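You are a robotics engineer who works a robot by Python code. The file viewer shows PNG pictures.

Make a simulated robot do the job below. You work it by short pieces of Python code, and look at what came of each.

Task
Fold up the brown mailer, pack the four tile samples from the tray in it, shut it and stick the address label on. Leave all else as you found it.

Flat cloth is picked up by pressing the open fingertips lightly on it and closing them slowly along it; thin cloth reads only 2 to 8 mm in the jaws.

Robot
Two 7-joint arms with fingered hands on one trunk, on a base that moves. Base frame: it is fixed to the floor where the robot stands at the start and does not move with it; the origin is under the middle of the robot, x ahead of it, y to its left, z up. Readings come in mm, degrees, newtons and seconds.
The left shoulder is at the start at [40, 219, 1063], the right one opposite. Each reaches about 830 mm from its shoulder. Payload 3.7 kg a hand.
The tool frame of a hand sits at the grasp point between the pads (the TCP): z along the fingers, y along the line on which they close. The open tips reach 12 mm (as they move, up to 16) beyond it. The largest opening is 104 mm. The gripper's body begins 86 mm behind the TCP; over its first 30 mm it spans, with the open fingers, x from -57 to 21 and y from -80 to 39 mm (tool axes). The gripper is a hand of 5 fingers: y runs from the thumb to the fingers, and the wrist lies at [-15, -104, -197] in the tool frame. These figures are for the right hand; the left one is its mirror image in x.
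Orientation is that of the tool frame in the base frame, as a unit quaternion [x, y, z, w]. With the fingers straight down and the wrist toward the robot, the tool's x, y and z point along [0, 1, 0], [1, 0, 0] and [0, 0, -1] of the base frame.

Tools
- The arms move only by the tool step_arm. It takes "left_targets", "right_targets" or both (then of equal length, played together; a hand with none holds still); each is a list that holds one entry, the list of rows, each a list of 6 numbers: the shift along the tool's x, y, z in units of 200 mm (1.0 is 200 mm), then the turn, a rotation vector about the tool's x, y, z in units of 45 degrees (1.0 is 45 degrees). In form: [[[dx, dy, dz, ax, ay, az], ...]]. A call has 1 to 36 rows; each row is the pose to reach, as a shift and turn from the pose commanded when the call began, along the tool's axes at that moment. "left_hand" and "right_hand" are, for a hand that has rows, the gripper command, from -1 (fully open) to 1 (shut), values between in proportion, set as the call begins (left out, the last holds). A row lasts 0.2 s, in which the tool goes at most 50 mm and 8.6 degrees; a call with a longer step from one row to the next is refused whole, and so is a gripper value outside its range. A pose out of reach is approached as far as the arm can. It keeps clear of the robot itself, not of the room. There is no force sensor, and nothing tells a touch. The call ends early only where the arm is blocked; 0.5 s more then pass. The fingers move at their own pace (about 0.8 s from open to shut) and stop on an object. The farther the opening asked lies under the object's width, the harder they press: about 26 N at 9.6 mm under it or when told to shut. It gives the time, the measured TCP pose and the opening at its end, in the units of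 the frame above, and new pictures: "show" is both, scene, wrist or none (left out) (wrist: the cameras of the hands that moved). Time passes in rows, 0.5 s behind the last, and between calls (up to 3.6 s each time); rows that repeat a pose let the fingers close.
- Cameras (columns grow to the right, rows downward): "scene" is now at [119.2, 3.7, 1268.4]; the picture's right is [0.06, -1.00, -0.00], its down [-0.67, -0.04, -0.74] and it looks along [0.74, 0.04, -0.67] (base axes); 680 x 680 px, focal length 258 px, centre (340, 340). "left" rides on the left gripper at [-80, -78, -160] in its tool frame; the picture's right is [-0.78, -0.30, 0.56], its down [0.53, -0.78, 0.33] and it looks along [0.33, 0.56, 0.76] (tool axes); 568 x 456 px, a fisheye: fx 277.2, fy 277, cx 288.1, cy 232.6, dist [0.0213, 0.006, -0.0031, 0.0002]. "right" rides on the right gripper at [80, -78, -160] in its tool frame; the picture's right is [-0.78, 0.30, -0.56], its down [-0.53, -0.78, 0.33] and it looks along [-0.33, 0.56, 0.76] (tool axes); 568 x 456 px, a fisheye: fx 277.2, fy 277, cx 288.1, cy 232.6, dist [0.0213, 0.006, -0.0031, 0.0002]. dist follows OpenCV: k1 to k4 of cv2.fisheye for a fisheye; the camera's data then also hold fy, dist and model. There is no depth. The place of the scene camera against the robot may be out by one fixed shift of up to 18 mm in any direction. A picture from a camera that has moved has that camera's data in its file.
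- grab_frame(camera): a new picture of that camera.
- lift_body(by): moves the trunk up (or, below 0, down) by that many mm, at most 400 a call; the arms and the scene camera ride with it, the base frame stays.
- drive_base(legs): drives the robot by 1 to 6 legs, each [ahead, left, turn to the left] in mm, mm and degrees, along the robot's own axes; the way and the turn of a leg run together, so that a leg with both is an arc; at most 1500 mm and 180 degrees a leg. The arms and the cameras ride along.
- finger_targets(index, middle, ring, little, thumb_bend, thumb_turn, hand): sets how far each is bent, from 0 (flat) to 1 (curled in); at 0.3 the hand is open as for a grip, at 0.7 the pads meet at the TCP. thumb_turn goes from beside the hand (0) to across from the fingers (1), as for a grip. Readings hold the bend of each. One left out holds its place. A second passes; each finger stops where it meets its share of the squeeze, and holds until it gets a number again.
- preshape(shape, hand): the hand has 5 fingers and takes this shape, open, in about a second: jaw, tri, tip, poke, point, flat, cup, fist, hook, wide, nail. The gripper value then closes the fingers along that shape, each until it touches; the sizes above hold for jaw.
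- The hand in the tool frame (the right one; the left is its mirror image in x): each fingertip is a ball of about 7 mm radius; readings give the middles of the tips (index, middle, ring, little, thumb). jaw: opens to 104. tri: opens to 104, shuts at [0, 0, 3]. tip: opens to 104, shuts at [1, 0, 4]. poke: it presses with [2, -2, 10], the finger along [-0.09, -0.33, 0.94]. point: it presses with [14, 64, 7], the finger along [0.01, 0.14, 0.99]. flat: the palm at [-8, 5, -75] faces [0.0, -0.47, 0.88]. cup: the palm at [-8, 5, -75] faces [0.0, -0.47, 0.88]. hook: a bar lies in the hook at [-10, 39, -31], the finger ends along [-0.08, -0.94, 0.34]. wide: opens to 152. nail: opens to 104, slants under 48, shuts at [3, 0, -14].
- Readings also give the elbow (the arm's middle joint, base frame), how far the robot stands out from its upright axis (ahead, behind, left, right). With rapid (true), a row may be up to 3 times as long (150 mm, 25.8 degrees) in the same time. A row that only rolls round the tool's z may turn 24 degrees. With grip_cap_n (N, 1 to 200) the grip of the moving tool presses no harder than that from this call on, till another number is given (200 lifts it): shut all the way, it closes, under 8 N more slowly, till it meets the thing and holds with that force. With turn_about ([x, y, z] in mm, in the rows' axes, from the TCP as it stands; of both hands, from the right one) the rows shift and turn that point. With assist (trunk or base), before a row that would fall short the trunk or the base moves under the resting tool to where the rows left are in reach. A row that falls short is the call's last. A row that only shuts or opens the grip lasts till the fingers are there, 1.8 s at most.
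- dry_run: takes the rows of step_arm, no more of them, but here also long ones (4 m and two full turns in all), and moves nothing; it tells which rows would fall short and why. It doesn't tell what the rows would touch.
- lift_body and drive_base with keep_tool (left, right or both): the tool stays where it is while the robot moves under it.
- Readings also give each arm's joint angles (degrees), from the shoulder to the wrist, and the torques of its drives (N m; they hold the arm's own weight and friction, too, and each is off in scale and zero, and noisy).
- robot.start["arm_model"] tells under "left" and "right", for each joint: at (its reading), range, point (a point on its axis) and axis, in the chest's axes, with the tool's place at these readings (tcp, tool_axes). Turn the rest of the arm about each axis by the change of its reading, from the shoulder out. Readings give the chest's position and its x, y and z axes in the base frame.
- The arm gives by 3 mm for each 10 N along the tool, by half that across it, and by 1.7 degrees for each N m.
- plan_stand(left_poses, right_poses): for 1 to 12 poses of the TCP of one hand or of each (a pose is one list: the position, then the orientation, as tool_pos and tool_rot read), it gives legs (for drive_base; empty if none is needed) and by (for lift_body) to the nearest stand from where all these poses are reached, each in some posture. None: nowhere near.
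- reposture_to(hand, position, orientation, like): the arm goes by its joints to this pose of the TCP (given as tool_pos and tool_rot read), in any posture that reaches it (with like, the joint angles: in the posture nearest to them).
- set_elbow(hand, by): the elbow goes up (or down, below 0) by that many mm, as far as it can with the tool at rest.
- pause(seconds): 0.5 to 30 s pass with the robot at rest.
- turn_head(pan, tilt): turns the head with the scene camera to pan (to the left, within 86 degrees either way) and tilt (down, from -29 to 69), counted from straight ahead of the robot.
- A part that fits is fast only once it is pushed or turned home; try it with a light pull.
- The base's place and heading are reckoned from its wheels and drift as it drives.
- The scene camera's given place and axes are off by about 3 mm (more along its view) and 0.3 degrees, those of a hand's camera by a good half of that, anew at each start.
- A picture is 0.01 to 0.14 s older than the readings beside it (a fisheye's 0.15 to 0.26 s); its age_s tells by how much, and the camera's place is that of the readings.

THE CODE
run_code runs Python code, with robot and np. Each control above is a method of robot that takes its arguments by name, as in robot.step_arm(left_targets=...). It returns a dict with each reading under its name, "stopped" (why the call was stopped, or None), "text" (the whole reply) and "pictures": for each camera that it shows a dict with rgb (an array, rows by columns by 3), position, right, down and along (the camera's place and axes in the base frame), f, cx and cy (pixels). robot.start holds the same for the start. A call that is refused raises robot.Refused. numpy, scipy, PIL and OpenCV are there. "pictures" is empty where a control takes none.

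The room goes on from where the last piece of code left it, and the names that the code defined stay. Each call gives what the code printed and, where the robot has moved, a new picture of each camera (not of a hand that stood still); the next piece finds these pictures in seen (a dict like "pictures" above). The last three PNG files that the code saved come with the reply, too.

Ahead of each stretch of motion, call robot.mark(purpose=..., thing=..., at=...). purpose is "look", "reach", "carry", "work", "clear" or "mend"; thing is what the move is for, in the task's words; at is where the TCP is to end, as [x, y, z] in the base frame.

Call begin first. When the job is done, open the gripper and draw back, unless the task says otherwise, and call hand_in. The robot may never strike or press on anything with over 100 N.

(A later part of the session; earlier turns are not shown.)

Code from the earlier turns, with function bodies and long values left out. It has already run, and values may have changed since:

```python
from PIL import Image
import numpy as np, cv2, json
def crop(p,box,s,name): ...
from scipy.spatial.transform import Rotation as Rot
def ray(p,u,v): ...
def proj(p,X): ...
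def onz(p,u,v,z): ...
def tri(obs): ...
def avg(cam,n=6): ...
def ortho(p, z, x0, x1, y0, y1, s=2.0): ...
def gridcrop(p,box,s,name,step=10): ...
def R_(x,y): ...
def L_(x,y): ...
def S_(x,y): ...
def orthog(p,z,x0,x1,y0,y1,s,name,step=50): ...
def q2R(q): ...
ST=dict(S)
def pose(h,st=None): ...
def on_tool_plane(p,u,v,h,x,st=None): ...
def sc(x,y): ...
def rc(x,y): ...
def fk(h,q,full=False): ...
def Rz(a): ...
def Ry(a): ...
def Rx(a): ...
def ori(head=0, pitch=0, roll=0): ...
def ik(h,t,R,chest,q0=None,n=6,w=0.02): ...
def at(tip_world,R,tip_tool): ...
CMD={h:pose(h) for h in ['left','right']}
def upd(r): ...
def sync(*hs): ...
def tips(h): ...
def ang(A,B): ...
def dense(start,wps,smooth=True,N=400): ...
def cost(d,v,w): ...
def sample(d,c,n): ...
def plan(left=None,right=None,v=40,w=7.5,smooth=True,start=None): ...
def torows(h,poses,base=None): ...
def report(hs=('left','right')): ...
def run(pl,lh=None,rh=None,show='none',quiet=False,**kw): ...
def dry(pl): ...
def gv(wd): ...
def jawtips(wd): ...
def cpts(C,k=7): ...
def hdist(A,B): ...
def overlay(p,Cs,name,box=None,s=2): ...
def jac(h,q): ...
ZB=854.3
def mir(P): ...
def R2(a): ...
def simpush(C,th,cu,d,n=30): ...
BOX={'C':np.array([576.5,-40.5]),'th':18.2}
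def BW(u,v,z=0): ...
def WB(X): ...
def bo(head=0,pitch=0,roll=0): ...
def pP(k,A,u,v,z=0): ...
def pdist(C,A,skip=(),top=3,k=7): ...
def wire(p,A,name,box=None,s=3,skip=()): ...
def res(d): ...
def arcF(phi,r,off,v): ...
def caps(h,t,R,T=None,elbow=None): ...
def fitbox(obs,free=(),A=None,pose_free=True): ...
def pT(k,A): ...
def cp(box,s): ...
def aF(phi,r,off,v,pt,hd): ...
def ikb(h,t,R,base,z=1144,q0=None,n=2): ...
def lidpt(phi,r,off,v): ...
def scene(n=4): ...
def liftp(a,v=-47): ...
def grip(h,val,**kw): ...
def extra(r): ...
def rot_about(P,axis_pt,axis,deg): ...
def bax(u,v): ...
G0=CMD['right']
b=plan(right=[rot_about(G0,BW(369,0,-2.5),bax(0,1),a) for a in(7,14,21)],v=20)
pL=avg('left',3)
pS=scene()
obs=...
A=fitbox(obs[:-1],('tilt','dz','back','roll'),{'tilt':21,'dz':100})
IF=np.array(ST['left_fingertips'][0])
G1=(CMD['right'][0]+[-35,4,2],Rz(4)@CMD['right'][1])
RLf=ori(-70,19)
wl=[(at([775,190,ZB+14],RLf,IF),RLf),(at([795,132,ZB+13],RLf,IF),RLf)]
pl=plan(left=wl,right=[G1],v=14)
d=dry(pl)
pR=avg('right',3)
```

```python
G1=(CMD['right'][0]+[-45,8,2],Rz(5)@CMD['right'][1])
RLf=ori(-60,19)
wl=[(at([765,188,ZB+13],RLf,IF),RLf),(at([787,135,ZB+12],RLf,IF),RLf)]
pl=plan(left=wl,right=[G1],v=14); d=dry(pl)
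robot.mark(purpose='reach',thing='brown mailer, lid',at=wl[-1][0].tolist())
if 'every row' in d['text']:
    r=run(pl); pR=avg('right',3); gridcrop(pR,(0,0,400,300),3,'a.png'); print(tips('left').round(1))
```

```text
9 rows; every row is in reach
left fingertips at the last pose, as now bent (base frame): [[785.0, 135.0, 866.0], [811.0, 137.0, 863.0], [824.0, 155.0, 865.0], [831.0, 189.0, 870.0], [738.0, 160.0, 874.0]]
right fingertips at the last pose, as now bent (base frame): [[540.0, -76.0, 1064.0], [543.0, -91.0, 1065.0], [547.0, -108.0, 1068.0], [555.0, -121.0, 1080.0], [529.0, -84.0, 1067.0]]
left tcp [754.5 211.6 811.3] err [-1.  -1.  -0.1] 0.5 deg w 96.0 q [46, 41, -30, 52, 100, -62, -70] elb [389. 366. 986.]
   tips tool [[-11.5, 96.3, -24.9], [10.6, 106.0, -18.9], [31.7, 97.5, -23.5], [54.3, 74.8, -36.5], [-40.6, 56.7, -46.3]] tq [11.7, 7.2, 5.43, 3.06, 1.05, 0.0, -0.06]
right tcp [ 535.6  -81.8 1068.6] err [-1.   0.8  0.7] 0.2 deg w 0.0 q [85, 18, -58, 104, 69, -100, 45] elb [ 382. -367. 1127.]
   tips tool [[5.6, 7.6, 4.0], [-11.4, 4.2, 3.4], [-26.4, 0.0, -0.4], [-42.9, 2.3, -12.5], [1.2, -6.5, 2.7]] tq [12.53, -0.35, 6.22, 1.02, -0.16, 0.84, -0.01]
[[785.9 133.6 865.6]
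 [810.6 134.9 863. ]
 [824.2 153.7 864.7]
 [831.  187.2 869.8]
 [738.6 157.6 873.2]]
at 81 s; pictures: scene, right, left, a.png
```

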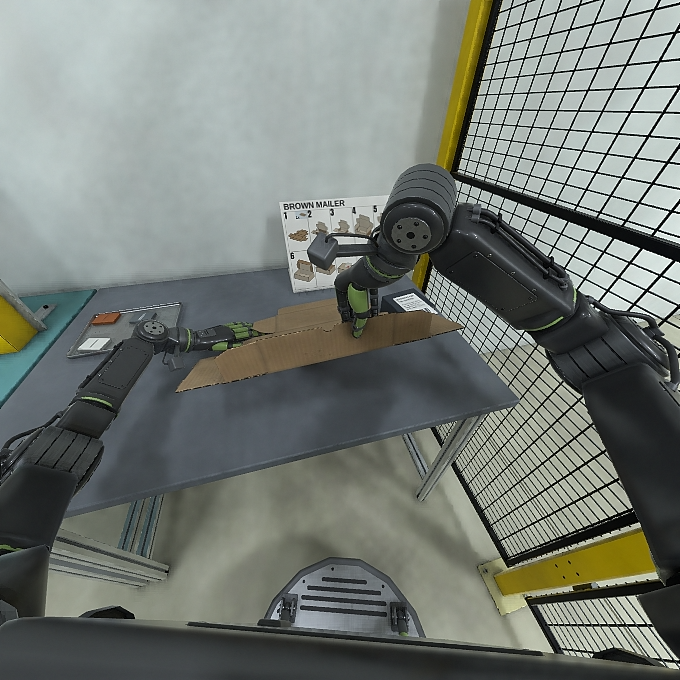

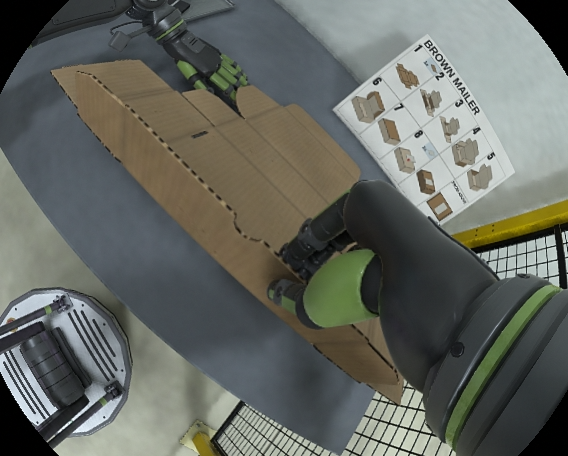

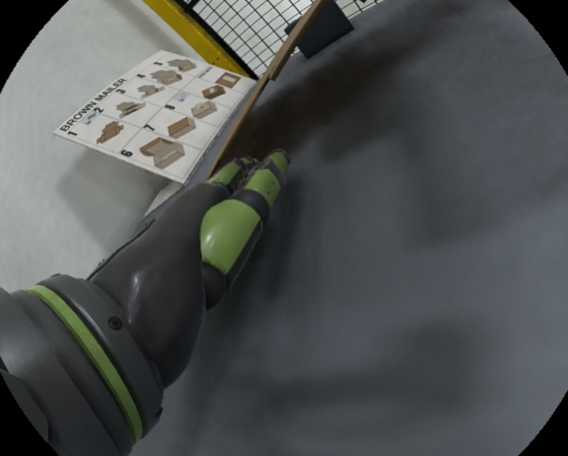

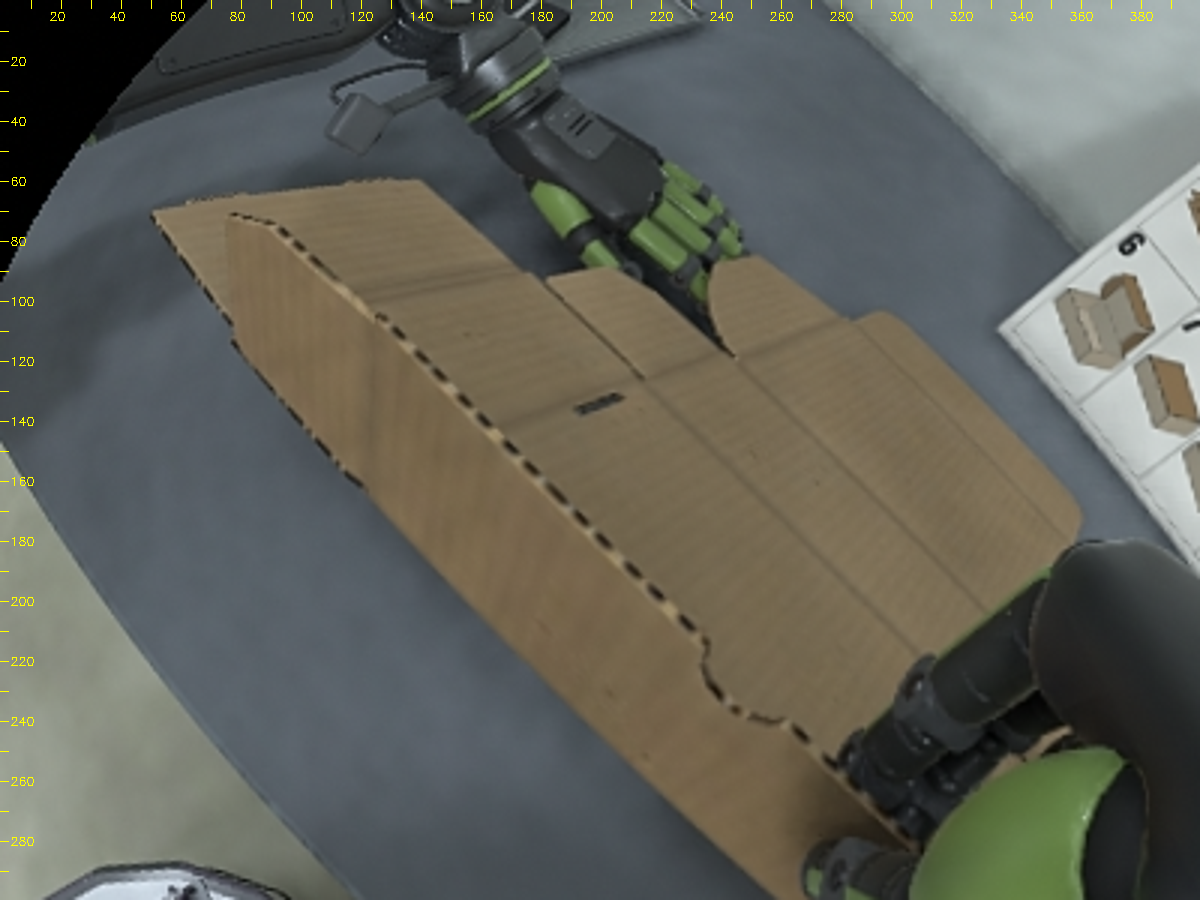

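```python
pS=scene(); c3=cp((0,0),3)
obs=[(pR,c3(599,403),'base',(40,113.5)),(pR,c3(152,213),'inL',(-72,274)),(pR,c3(420,179),'inL',(72,274)),(pR,c3(759,255),'wingL',(271,174)),(pR,c3(546,277),'earBL',(78,188)),(pR,c3(736,356),'back',(151,109)),(pR,c3(845,318),'lid',(299,107)),(pR,c3(1081,522),'tuck',(364,-101)),(pS,(175,392),'inL',(-72,274)),(pS,(464,328),'inR',(-72,-274))]
A=fitbox(obs,('tilt','dz','back','roll'),{'tilt':21,'dz':100})
for k,uv in [('wingL',(271,174)),('wingL',(215,174)),('lid',(240,109)),('tuck',(369,95)),('tuck',(369,-95))]: print(k,WB(pP(k,A,*uv)).round(1),pP(k,A,*uv).round(0))
T=pT('wingL',A); print('tips in wing frame',((tips('left')-T[:3,3])@T[:3,:3]).round(0))
T=pT('base',A); print('pinch in base frame',((pose('right')[0]-T[:3,3])@T[:3,:3]).round(0))
```

```text
C [593.3 -32.7] th 6.2 {'tilt': 22.3, 'dz': 100.1, 'back': 2.3, 'roll': -3.4} res [ 0.7  0.  -0.6 -0.3  1.5 -0.6 -0.3  0.9 -1.2  0.6  0.9  0.9  1.1  1.1
 -0.9 -2.6 -1.2  0.8  0.2  0.2]
wingL [255.3 174.2  23.8] [828. 168. 878.]
wingL [202.7 174.   43. ] [776. 162. 897.]
lid [227.6 109.2  38. ] [808. 101. 892.]
tuck [349.1  95.5  -5.5] [930. 100. 849.]
tuck [353.4 -94.2   4.8] [955. -88. 859.]
tips in wing frame [[232. 146. -29.]
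 [256. 144. -23.]
 [270. 161. -15.]
 [279. 193.  -5.]
 [188. 175. -35.]]
pinch in base frame [-96. -46.  50.]
at 81 s; pictures: none, as the robot has not moved
```

```python
BOX['C']=np.array([581,-34.]); BOX['th']=6.5
Gd=(BW(-96,-46,47),bo(10,16))
L1=(at([790,124,ZB+13],ori(-64,20),IF),ori(-64,20))
pl=plan(right=[(BW(-80,-46,130),bo(12,4)),Gd],left=[L1],v=22)
pl['left']=[plan(left=[L1],v=5)['left'][min(i,len(plan(left=[L1],v=5)['left'])-1)] for i in range(len(pl['right']))]
d=dry(pl)
MR=np.array([-11,59,4.]); RRh=bo(4,-10)
for ph in (100,120,130,135): print(ph,pdist(caps('right',at(BW(-12,-20,7),RRh,MR),RRh,jawtips(104)),{'front':72,'back':ph},skip=('base',),top=3))
robot.mark(purpose='work',thing='brown mailer, set its front down',at=Gd[0].tolist())
if 'every row' in d['text']:
    r=run(pl); pR=avg('right',3); gridcrop(pR,(0,0,400,300),3,'a.png')
```

```text
10 rows; every row is in reach
left fingertips at the last pose, as now bent (base frame): [[788.0, 124.0, 867.0], [814.0, 124.0, 864.0], [828.0, 142.0, 866.0], [838.0, 175.0, 871.0], [742.0, 152.0, 874.0]]
right fingertips at the last pose, as now bent (base frame): [[497.0, -83.0, 900.0], [498.0, -99.0, 900.0], [498.0, -116.0, 902.0], [502.0, -131.0, 914.0], [485.0, -90.0, 897.0]]
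100 [(-8.4, 'front', 'thenar'), (63.6, 'back', 'p2'), (64.5, 'outR', 'f3')]
120 [(-8.4, 'front', 'thenar'), (29.4, 'lid', 'back'), (30.6, 'tuck', 'wrist')]
130 [(-19.1, 'tuck', 'wrist'), (-8.4, 'front', 'thenar'), (-2.7, 'lid', 'wrist')]
135 [(-38.0, 'tuck', 'wrist'), (-16.6, 'lid', 'wrist'), (-8.4, 'front', 'thenar')]
left tcp [763.2 203.8 810.1] err [-1.2  1.1 -0.9] 0.4 deg w 0.0 q [50, 37, -30, 43, 101, -66, -78] elb [412. 345. 992.]
   tips tool [[-10.6, 96.5, -23.8], [10.6, 106.0, -18.9], [31.7, 97.5, -23.5], [54.3, 74.8, -36.5], [-40.6, 56.7, -46.3]] tq [13.73, 5.48, 4.65, 2.74, 1.18, -0.19, -0.09]
right tcp [490.8 -89.4 902.5] err [-0.   1.2  1.2] 0.5 deg w 0.0 q [57, 34, -76, 134, 18, -81, 64] elb [ 294. -430.  997.]
   tips tool [[5.1, 6.0, 5.2], [-10.6, 4.3, 3.7], [-26.8, 0.8, -0.7], [-42.9, 2.3, -12.5], [1.2, -6.5, 2.7]] tq [8.21, 0.99, 3.94, 3.72, -0.18, 0.29, -0.02]
at 84 s; pictures: scene, right, left, a.png
```

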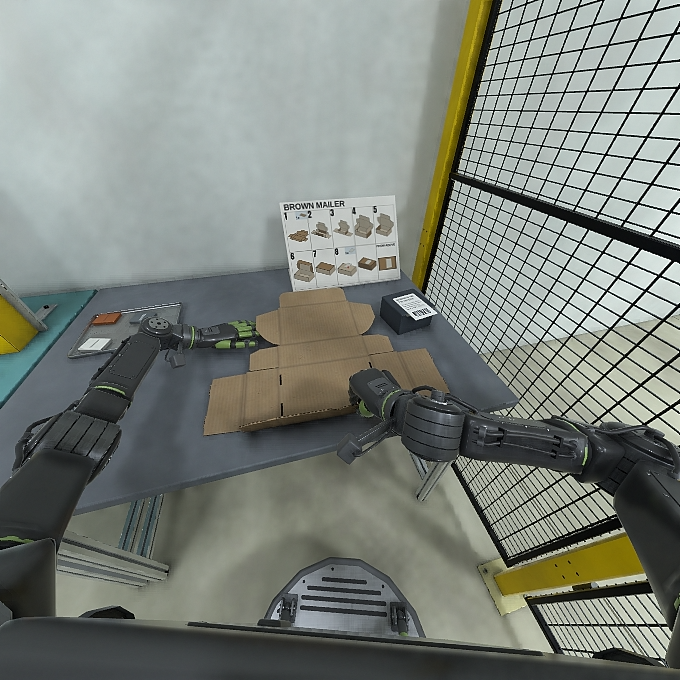

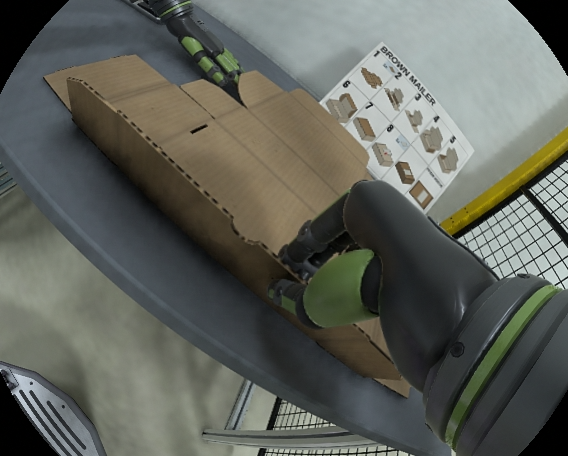

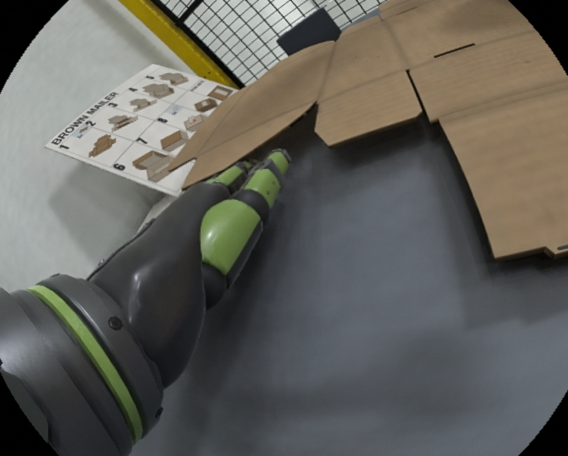

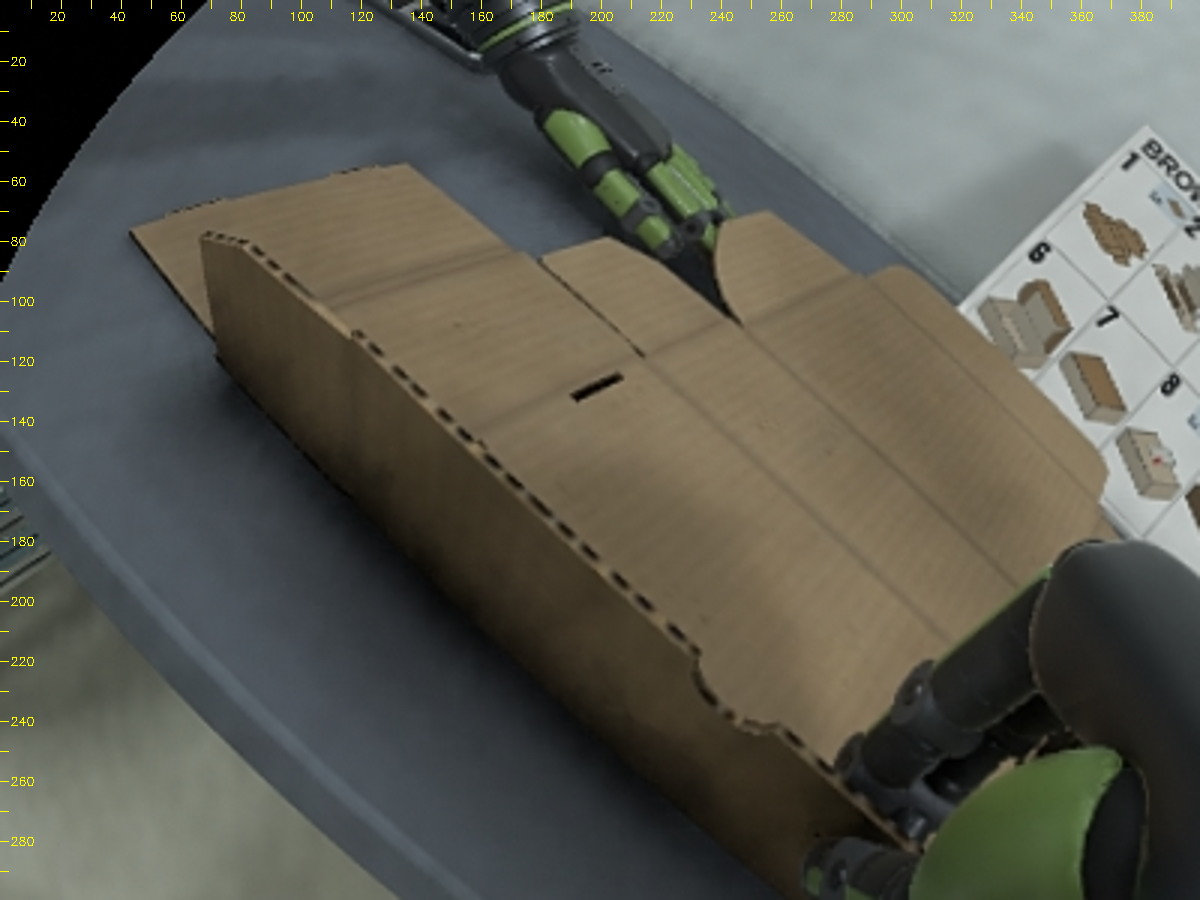

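```python
pL=avg('left',3)
obs=[(pR,c3(596,387),'base',(40,113.5)),(pR,c3(131,230),'inL',(-72,274)),(pR,c3(407,163),'inL',(72,274)),(pR,c3(769,210),'wingL',(271,174)),(pR,c3(541,257),'earBL',(78,188)),(pR,c3(742,324),'back',(151,109)),(pR,c3(866,276),'lid',(299,107)),(pR,c3(1108,470),'tuck',(364,-101)),(pL,(454.5,50.5),'base',(40,113.5)),(pL,(494,257),'inL',(72,274)),(pL,(408,70),'base',(77,115)),(pL,(317,102),'back',(151,109))]
A=fitbox(obs,('tilt','dz','back','roll'),{'tilt':-4,'dz':10})
T=pT('wingL',A); print('tips in wing frame',((tips('left')-T[:3,3])@T[:3,:3]).round(0))
RRh=bo(2,-8)
Hh=(at(BW(-14,-30,-5),RRh,MR),RRh)
robot.mark(purpose='reach',thing='brown mailer, hold its floor down',at=Hh[0].tolist())
r=grip('right',-1)
pl=plan(right=[(at(BW(-18,-34,32),RRh,MR),RRh),Hh],v=10)
r=run(pl); print(WB(tips('right')).round(1))
```

```text
C [585.1 -35.7] th 4.6 {'tilt': -4.6, 'dz': 5.8, 'back': 4.7, 'roll': 1.9} res [-0.3  2.3 -0.6 -1.   1.3 -0.5 -0.7  0.8 -2.3  1.9 -0.3  1.9 -1.3 -0.5
 -2.1 -0.9  0.5  0.9 -0.3  0.3 -0.6 -0.8 -2.4 -3.3]
tips in wing frame [[216. 143. -23.]
 [239. 141. -28.]
 [255. 158. -30.]
 [267. 190. -28.]
 [173. 175.  -9.]]
right width 96.1 [[6.2, 58.0, 3.5], [-11.3, 59.0, 3.9], [-27.2, 59.7, -0.2], [-43.2, 55.7, -18.0], [0.2, -60.3, 0.7]] None
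right tcp [515.9 -60.7 869.8] err [1.1 1.7 8.3] 1.6 deg w 100.4 q [62, 18, -73, 112, 39, -94, 64] elb [ 347. -358. 1003.]
   tips tool [[6.2, 58.0, 3.5], [-12.0, 57.1, 2.3], [-27.2, 59.7, -0.2], [-43.1, 56.1, -19.5], [0.3, -62.7, 0.9]] tq [5.8, 0.87, 1.44, -0.42, 0.36, 0.39, 0.03]
[[ -14.   -11.3    5.5]
 [ -14.1  -29.5    6.8]
 [ -10.7  -44.6    9. ]
 [ -11.5  -60.5   28.6]
 [-133.3  -21.4   21.6]]
at 91 s; pictures: scene, right, left
```

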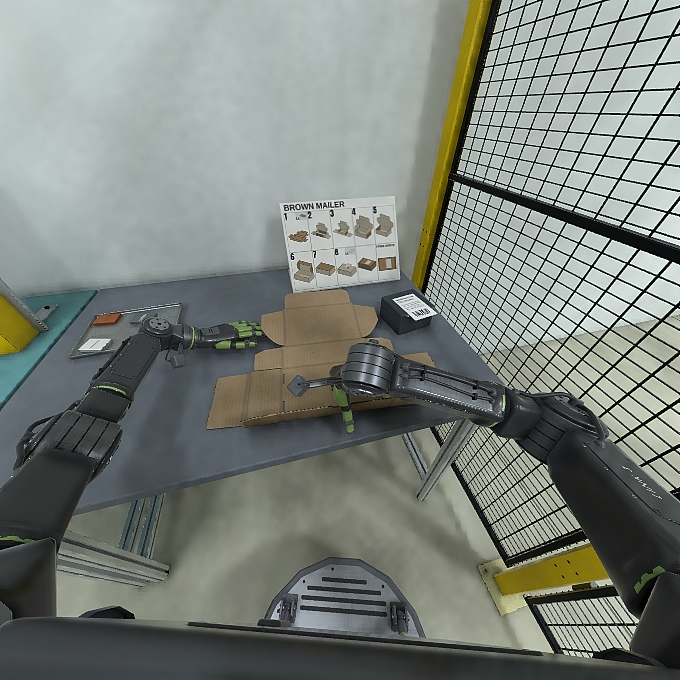

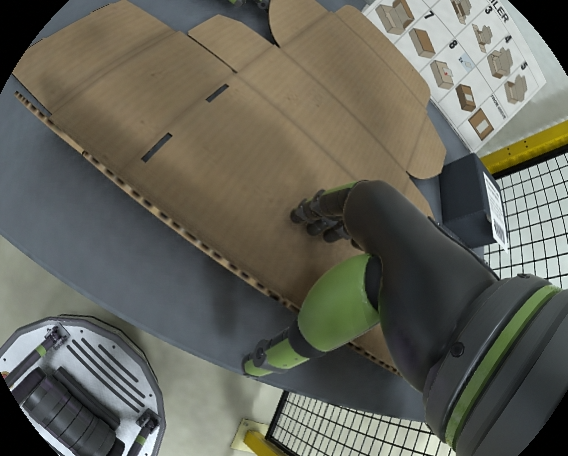

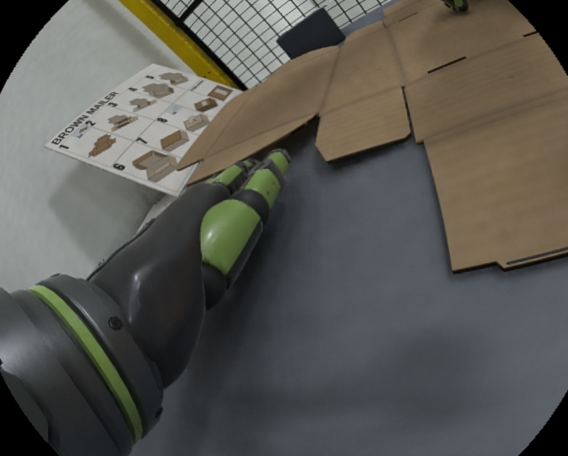

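```python
pL=avg('left',3); pR=avg('right',3); pS=scene()
obs=[(pR,(217.5,92.5),'base',(40,113.5)),(pR,(157,147),'base',(-40,113.5)),(pR,(187,32),'earBL',(78,188)),(pR,(218,13),'earBL',(134,188)),(pR,(279,47),'back',(151,109)),(pR,(236,73),'base',(77,115)),(pR,(408,175),'back',(151,-109)),(pR,(446,153),'wingR',(271,-174)),(pR,(85,153),'front',(-149,115)),
(pL,(447,65),'base',(40,113.5)),(pL,(453,271),'inL',(72,274)),(pL,(403,87),'base',(77,115)),(pL,(318,115),'back',(151,109)),(pL,(327,162),'earBL',(134,188)),(pL,(187,184),'wingL',(271,174))]
A=fitbox(obs,('back','lid','wingL','front'),{'back':10,'front':75})
T=pT('wingL',A); print('tips in wing frame',((tips('left')-T[:3,3])@T[:3,:3]).round(0)); print(WB(tips('right')).round(0))
gridcrop(pS,(190,280,390,440),5,'a.png')
```

```text
C [588.2 -41. ] th 2.1 {'back': 5.3, 'front': 69.6, 'lid': 4.6, 'wingL': 8.9} res [-1.3  0.6 -0.8 -0.5 -3.5  2.3 -0.7  2.8 -1.5  3.1  0.7  2.2 -4.7 -2.9
 -1.7 -3.   0.8  0.6  0.7 -3.9 -3.2  0.5  0.4 -5.8  1.7 -3.8 -2.7 -1.3
 -3.1  2.2]
tips in wing frame [[205. 158. -15.]
 [230. 157. -18.]
 [245. 173. -23.]
 [256. 205. -25.]
 [163. 189.  -3.]]
[[ -16.   -6.    6.]
 [ -16.  -25.    7.]
 [ -12.  -39.    9.]
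 [ -12.  -55.   29.]
 [-135.  -21.   22.]]
at 92 s; pictures: a.png
```

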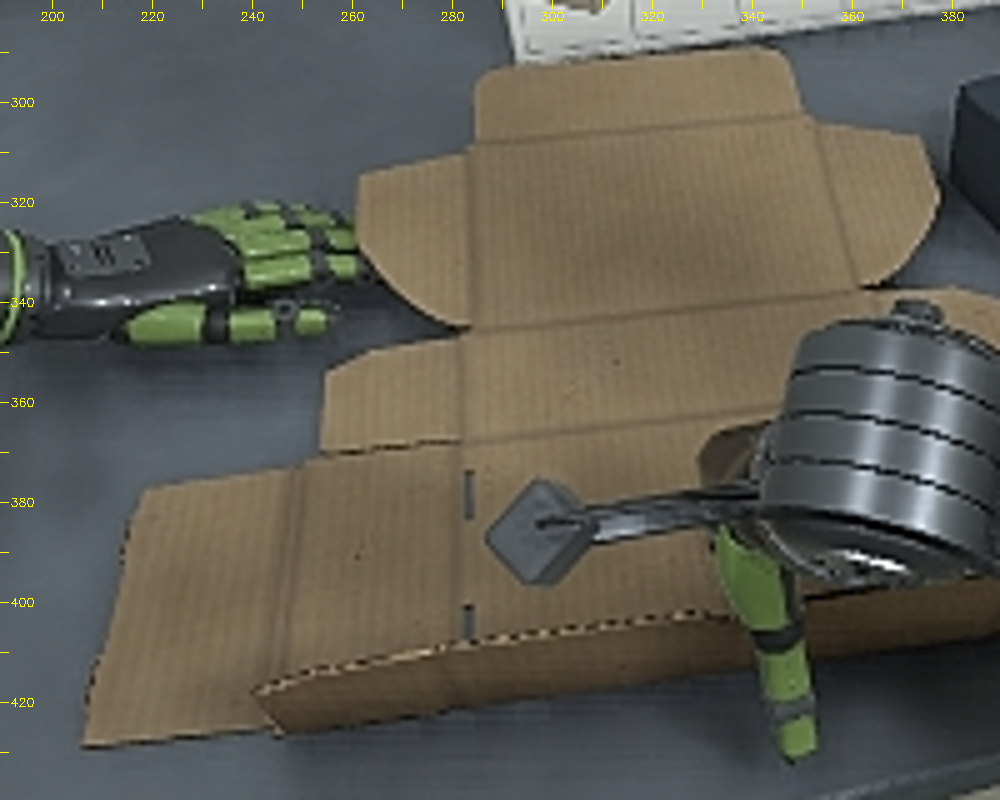

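```python
IF=np.array(ST['left_fingertips'][0])
def aL(phi,r,v,hd,pt,off=9.5):
    R=bo(hd,pt); return (at(lidpt(phi,r,off,v),R,IF),R)
wl=[aL(9.5,140,136,-67,23),aL(25,148,135,-75,27),aL(50,155,137,-87,27)]
wl2=[aL(72,160,138,-93,24),aL(96,162,138,-95,22),aL(118,162,138,-95,18)]
pl=plan(left=wl,v=14,w=5); d=dry(plan(left=wl+wl2,v=14,w=5))
for w_,ph in zip(wl+wl2,(9.5,25,50,72,96,118)): print(ph,pdist(caps('left',*w_),{'front':72,'back':ph},top=3),hdist(caps('left',*w_),caps('right',*pose('right'))))
robot.mark(purpose='work',thing='brown mailer, back wall',at=wl2[-1][0].tolist())
if 'every row' in d['text']:
    pl['right']=[(CMD['right'][0]+[0,0,-2],CMD['right'][1])]*len(pl['left'])
    r=run(pl)
```

```text
24 rows; left hand would fall short: row 5, 6, 7, 8, 9, 10, 11, 12 (row 5: the arm is stretched; short by 8.0 mm and 2.0 degrees; another posture of the arm reaches the last pose; with assist the robot looks for a place from which the rows are in reach)
left fingertips at the last pose, as now bent (base frame): [[592.0, 97.0, 1002.0], [613.0, 84.0, 1002.0], [634.0, 93.0, 1004.0], [659.0, 117.0, 1009.0], [564.0, 143.0, 1013.0]]
9.5 [(-9.6, 'wingL', 'p1'), (19.2, 'lid', 'f1'), (19.7, 'earBL', 'th')] (236.6, 'th', 'p0')
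25 [(-8.6, 'wingL', 'f0'), (18.2, 'lid', 'f1'), (37.0, 'earBL', 'th')] (241.5, 'th', 'p0')
50 [(-9.9, 'wingL', 'p0'), (20.4, 'lid', 'f0'), (52.4, 'tuck', 'f1')] (235.7, 'f0', 'p0')
72 [(-3.8, 'wingL', 'p0'), (21.4, 'lid', 'f0'), (56.3, 'tuck', 'f1')] (213.3, 'f0', 'palm')
96 [(-0.5, 'wingL', 'f0'), (21.4, 'lid', 'f0'), (61.6, 'tuck', 'f0')] (173.8, 'f0', 'palm')
118 [(-0.5, 'wingL', 'f0'), (21.4, 'lid', 'f0'), (61.6, 'tuck', 'f0')] (139.3, 'f1', 'palm')
at 92 s; pictures: scene
```

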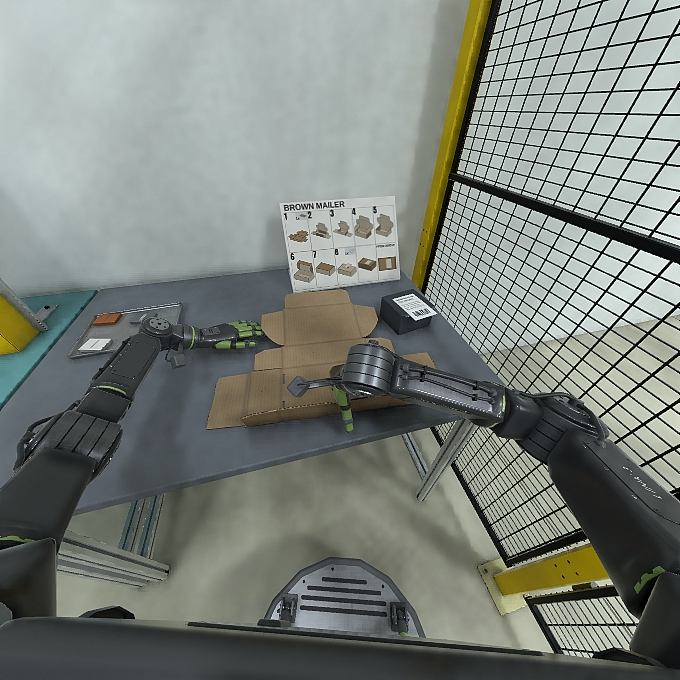

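```python
wl=[aL(9.5,138,136,-64,24),aL(25,142,135,-64,30),aL(50,150,137,-72,30)]
wl2=[aL(72,158,138,-86,26),aL(96,162,138,-95,22),aL(118,162,138,-95,18)]
pl=plan(left=wl,v=14,w=5); d=dry(plan(left=wl+wl2,v=14,w=5))
for w_,ph in zip(wl+wl2,(9.5,25,50,72,96,118)): print(ph,pdist([c for c in caps('left',*w_) if c[0] in('th','thenar')],{'front':72,'back':ph+2},top=2))
robot.mark(purpose='work',thing='brown mailer, back wall',at=wl2[-1][0].tolist())
if 'every row' in d['text']:
    pl['right']=[(CMD['right'][0]+[0,0,-2],CMD['right'][1])]*len(pl['left'])
    r=run(pl)
```

```text
23 rows; every row is in reach
left fingertips at the last pose, as now bent (base frame): [[592.0, 97.0, 1002.0], [613.0, 84.0, 1002.0], [634.0, 93.0, 1004.0], [659.0, 117.0, 1009.0], [564.0, 143.0, 1013.0]]
9.5 [(7.1, 'wingL', 'th'), (15.6, 'earBL', 'th')]
25 [(5.3, 'wingL', 'th'), (23.3, 'earBL', 'th')]
50 [(11.0, 'wingL', 'th'), (49.9, 'earBL', 'th')]
72 [(9.6, 'wingL', 'th'), (64.3, 'lid', 'th')]
96 [(4.6, 'wingL', 'th'), (66.7, 'lid', 'th')]
118 [(0.6, 'wingL', 'th'), (65.5, 'lid', 'th')]
left tcp [748.6 173.3 896. ] err [-1.2  0.2 -0.3] 0.6 deg w 96.2 q [49, 40, -26, 54, 108, -71, -73] elb [404. 359. 996.]
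   tips tool [[-12.1, 96.7, -28.2], [10.6, 105.4, -20.1], [31.7, 97.5, -23.5], [54.3, 74.8, -36.5], [-40.6, 56.7, -46.3]] tq [12.89, 5.72, 5.46, 3.94, 1.72, -0.32, -0.12]
right tcp [518.  -60.3 871.2] err [ 3.2  2.1 11.7] 2.7 deg w 96.4 q [62, 18, -73, 112, 37, -94, 65] elb [ 350. -356. 1007.]
   tips tool [[6.2, 58.0, 3.5], [-11.5, 60.4, 4.7], [-27.2, 59.7, -0.2], [-43.1, 56.1, -19.5], [-0.3, -60.3, 0.4]] tq [4.93, 0.58, 0.94, 0.35, 1.01, 0.24, -0.12]
at 95 s; pictures: scene, left
```

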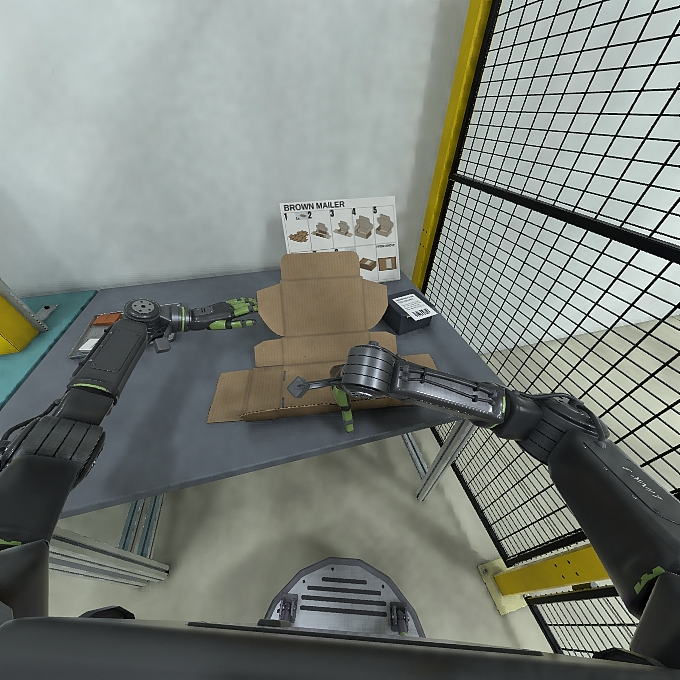

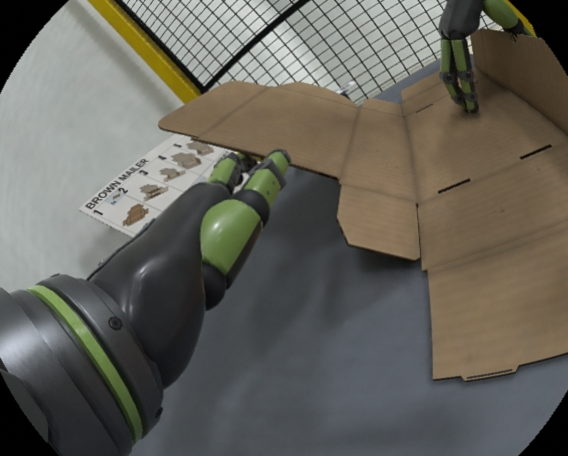

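```python
pL=avg('left',3); pR=avg('right',3); pS=scene()
gridcrop(pS,(190,240,450,440),4,'a.png'); Image.fromarray(pR['rgb']).resize((1136,912),Image.BICUBIC).save('b.png'); gridcrop(pL,(140,40,568,400),2.5,'c.png')
```

```text
at 97 s; pictures: a.png, b.png, c.png
```

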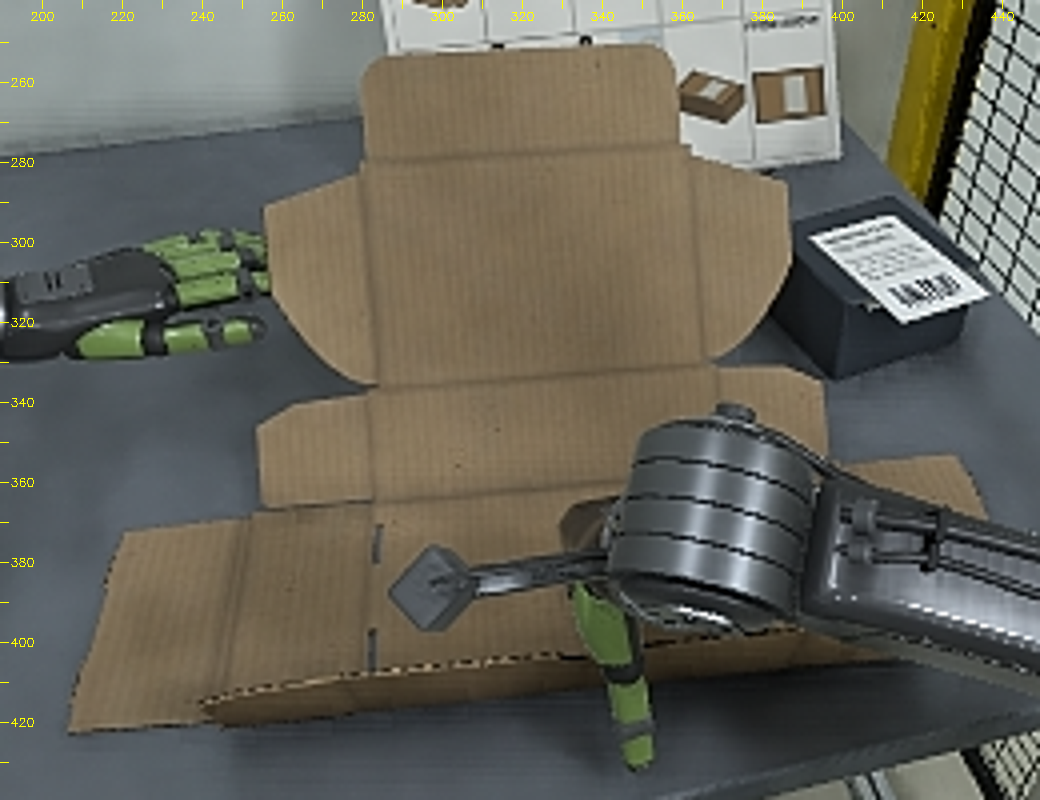

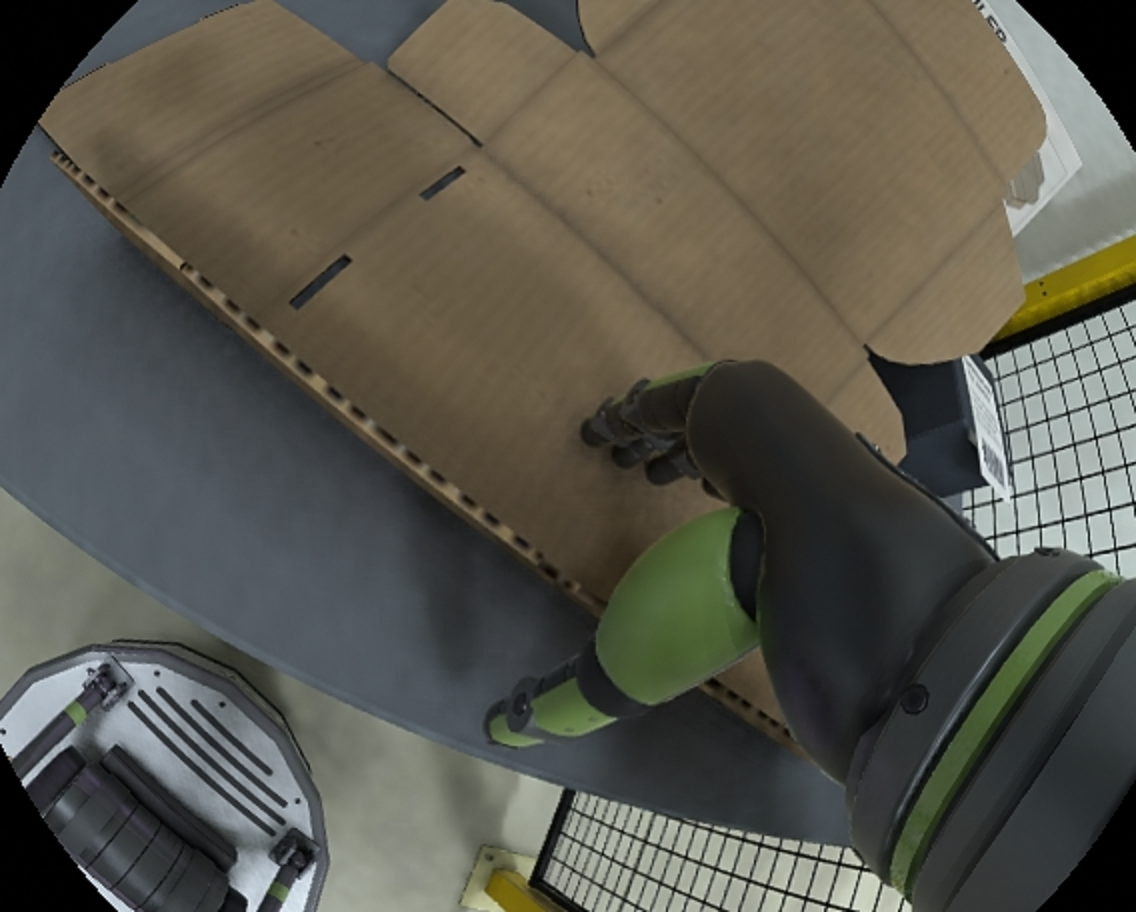

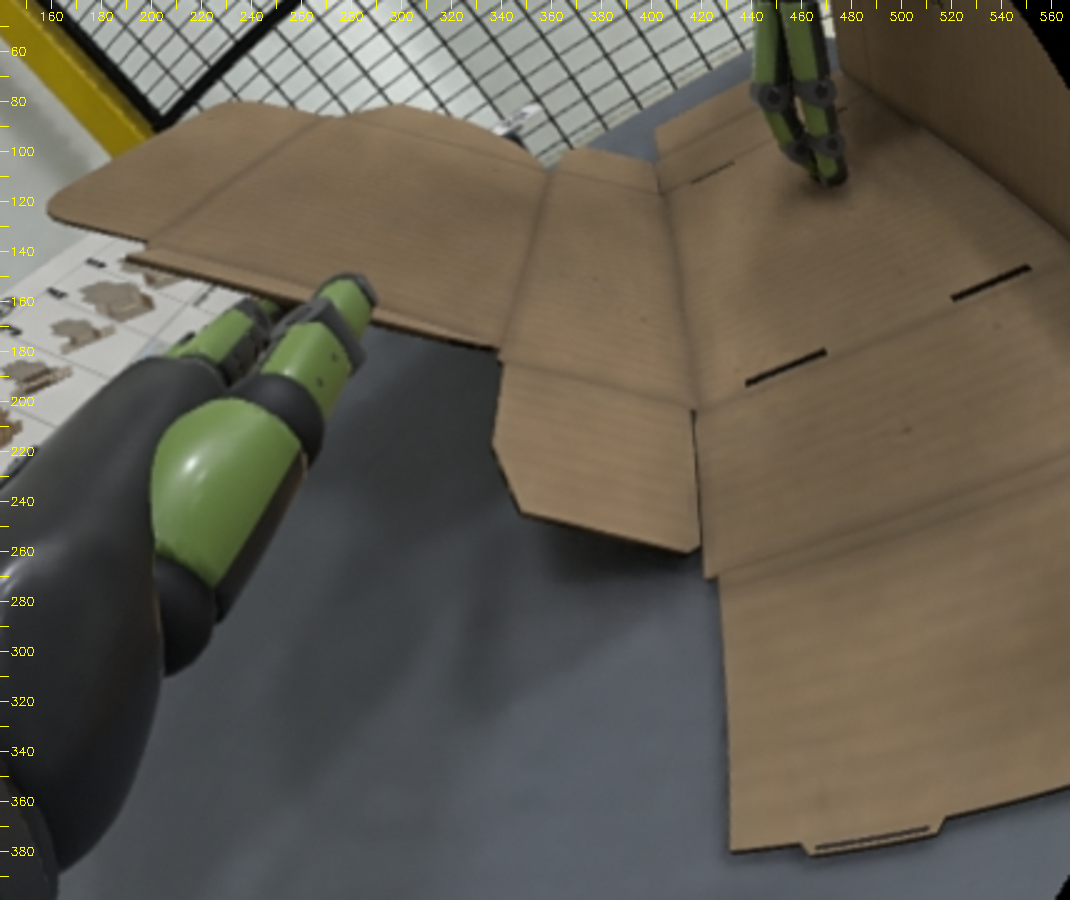

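```python
s_=cp((190,240),4); r_=cp((0,0),2); l_=cp((140,40),2.5)
obs=[(pS,s_(378,544),'base',(40,113.5)),(pS,s_(122,534),'inL',(72,274)),(pS,s_(68,733),'inL',(-72,274)),(pS,s_(958,456),'inR',(72,-274)),(pS,s_(257,428),'earBL',(134,188)),(pS,s_(378,386),'back',(151,109)),(pS,s_(708,363),'back',(151,-109)),(pS,s_(264,208),'wingL',(271,174)),(pS,s_(786,183),'wingR',(271,-174)),(pS,s_(362,162),'lid',(299,108)),(pS,s_(690,146),'lid',(299,-108)),
(pR,r_(443,183),'base',(40,113.5)),(pR,r_(321,282),'base',(-40,113.5)),(pR,r_(482,146),'base',(77,115)),(pR,r_(595,56),'back',(151,109)),(pR,r_(865,345),'back',(151,-109)),(pR,r_(1026,300),'wingR',(271,-174)),(pR,r_(185,265),'front',(-149,115)),
(pL,l_(786,367),'base',(40,113.5)),(pL,l_(991,283),'base',(-40,113.5)),(pL,l_(713,172),'base',(40,-113.5)),(pL,l_(730,850),'inL',(72,274)),(pL,l_(522,512),'earBL',(134,188)),(pL,l_(499,347),'back',(151,109)),(pL,l_(548,168),'back',(151,-109)),(pL,l_(127,257),'wingL',(271,174)),(pL,l_(147,241),'lid',(299,106)),(pL,l_(50,205),'tuck',(367,100))]
A=fitbox(obs,('back','lid','wingL','front','tilt','dz','roll'),{'back':30,'front':75})
T=pT('wingL',A); print('tips in wing frame',((tips('left')-T[:3,3])@T[:3,:3]).round(0)); print(WB(tips('right')).round(0))
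```

```text
C [592.7 -41.3] th -0.3 {'back': 43.6, 'front': 69.9, 'lid': 7.2, 'wingL': 27.9, 'tilt': 0.5, 'dz': -0.1, 'roll': -0.1} res [ 0.8  0.9  1.7 -0.6 -0.   0.4 -0.3  1.4  1.3 -0.4  1.2  1.3 -0.   1.
  0.8 -0.2  1.   0.1  0.9  0.9  0.3  0.3  0.7  0.   0.8 -1.7  1.8  2.6
  0.1  2.3 -0.9  0.9  1.3 -0.3  1.3  1.2  2.4 -0.4  2.5 -1.7  1.6 -0.6
 -0.7  2.8 -1.6 -0.9  1.5  0.5  1.5  1.7 -3.1 -0.6  0.9  0.2 -6.9  1. ]
tips in wing frame [[224. 146.  -7.]
 [238. 134. -25.]
 [248. 141. -44.]
 [255. 166. -67.]
 [194. 188.   5.]]
[[ -18.   -7.    8.]
 [ -14.  -24.    7.]
 [ -12.  -40.   12.]
 [ -12.  -56.   31.]
 [-134.  -27.   22.]]
at 97 s; pictures: none, as the robot has not moved
```

```python
wl2=[aL(62,154,136,-82,27),aL(78,158,128,-92,24),aL(96,162,122,-97,22),aL(118,162,121,-97,18)]
pl=plan(left=wl2,v=16,w=5); d=dry(pl)
print(pdist(caps('right',*pose('right')),{'front':72,'back':115,'lid':7},skip=('base','front'),top=2))
robot.mark(purpose='work',thing='brown mailer, back wall',at=wl2[-1][0].tolist())
if 'every row' in d['text']:
    r=run(pl); report(['right']); pR=avg('right',2); Image.fromarray(pR['rgb']).save('a.png')
```

```text
14 rows; every row is in reach
left fingertips at the last pose, as now bent (base frame): [[601.0, 80.0, 1003.0], [622.0, 65.0, 1003.0], [644.0, 72.0, 1004.0], [670.0, 94.0, 1009.0], [578.0, 127.0, 1013.0]]
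[(42.3, 'lid', 'back'), (50.3, 'back', 'p2')]
left tcp [622.6 159.5 952.4] err [-1.7 -1.   1.2] 0.3 deg w 96.2 q [51, 48, -30, 78, 111, -91, -67] elb [ 388.  397. 1019.]
   tips tool [[-11.5, 97.5, -25.8], [10.6, 105.4, -20.1], [31.7, 97.5, -23.5], [54.3, 74.8, -36.5], [-41.2, 57.2, -46.6]] tq [10.2, 6.11, 5.74, 2.01, 1.35, -0.29, -0.19]
right tcp [518.4 -61.6 871.4] err [ 3.6  0.8 11.9] 2.7 deg w 94.9 q [62, 18, -73, 112, 37, -94, 65] elb [ 350. -356. 1007.]
   tips tool [[6.2, 58.0, 3.5], [-10.9, 58.9, 5.4], [-27.2, 59.7, -0.2], [-43.1, 56.1, -19.5], [0.1, -59.4, 1.7]] tq [5.26, 0.15, 0.36, 0.52, 1.32, -0.38, -0.06]
at 100 s; pictures: scene, left, a.png
```

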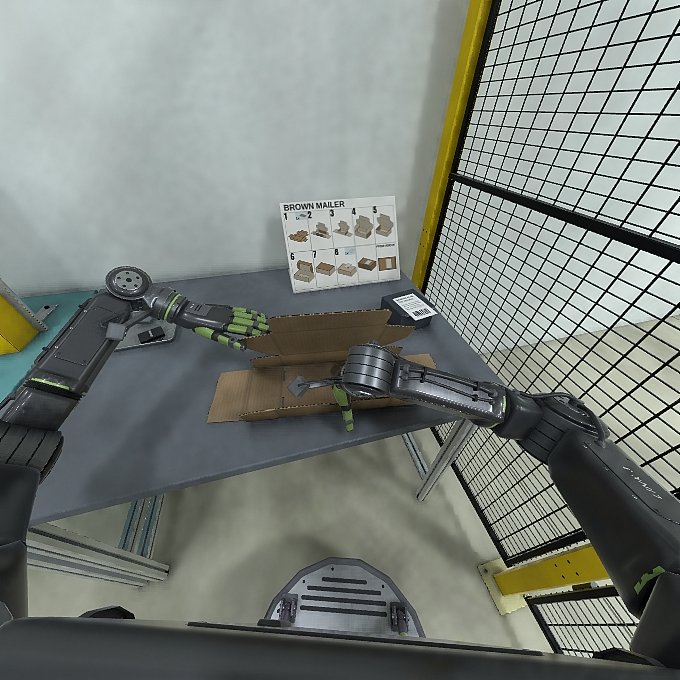

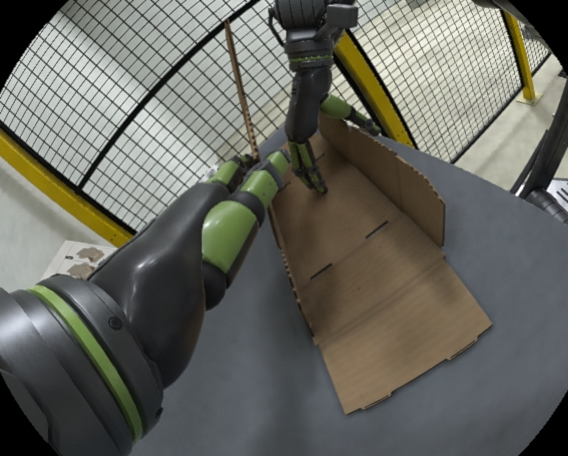

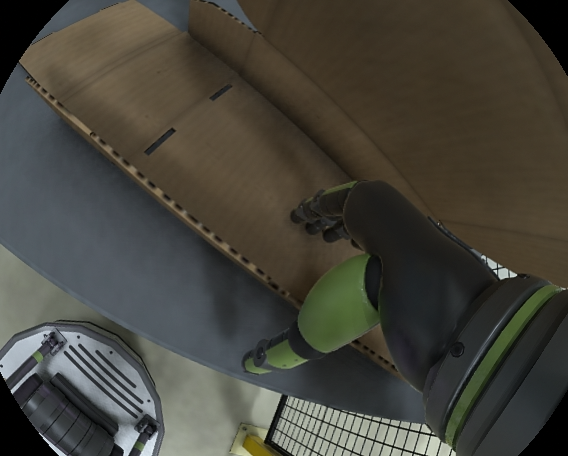

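```python
R_=CMD['right'][1]; H2=(at(BW(-14,-240,-2),R_,MR),R_)
wr=[(at(BW(-16,-34,24),R_,MR),R_),(at(BW(-16,-140,26),R_,MR),R_),(at(BW(-14,-238,24),R_,MR),R_),H2]
pl=plan(right=wr,v=30); d=dry(pl)
for ph in (130,150,165): print(ph,pdist(caps('right',*H2),{'front':70,'back':ph},skip=('inR','outR'),top=2))
robot.mark(purpose='reach',thing='brown mailer, hold its side panel',at=H2[0].tolist())
if 'every row' in d['text']:
    r=run(pl); pL=avg('left',3); pS=scene(); wire(pL,{'front':70,'back':113,'lid':7},'a.png',(160,0,568,440),2); gridcrop(pS,(190,270,480,450),4,'b.png')
```

```text
11 rows; every row is in reach
right fingertips at the last pose, as now bent (base frame): [[575.0, -264.0, 854.0], [578.0, -280.0, 854.0], [581.0, -296.0, 857.0], [581.0, -312.0, 876.0], [460.0, -283.0, 872.0]]
130 [(35.1, 'earFR', 'thenar'), (41.8, 'tuck', 'cam')]
150 [(35.1, 'earFR', 'thenar'), (36.1, 'wingR', 'palm')]
165 [(35.1, 'earFR', 'thenar'), (40.9, 'earBR', 'f0')]
right tcp [ 520.3 -277.1  871.6] err [ 1.6 -0.2  7.1] 1.3 deg w 94.0 q [57, 52, -61, 116, 53, -76, 41] elb [ 227. -497. 1038.]
   tips tool [[6.2, 58.0, 3.5], [-10.9, 58.2, 3.9], [-27.2, 59.7, -0.2], [-43.1, 56.1, -19.5], [0.1, -59.4, 1.7]] tq [5.98, 4.1, 2.78, 1.89, 0.12, 0.05, 0.05]
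at 106 s; pictures: scene, right, a.png, b.png
```

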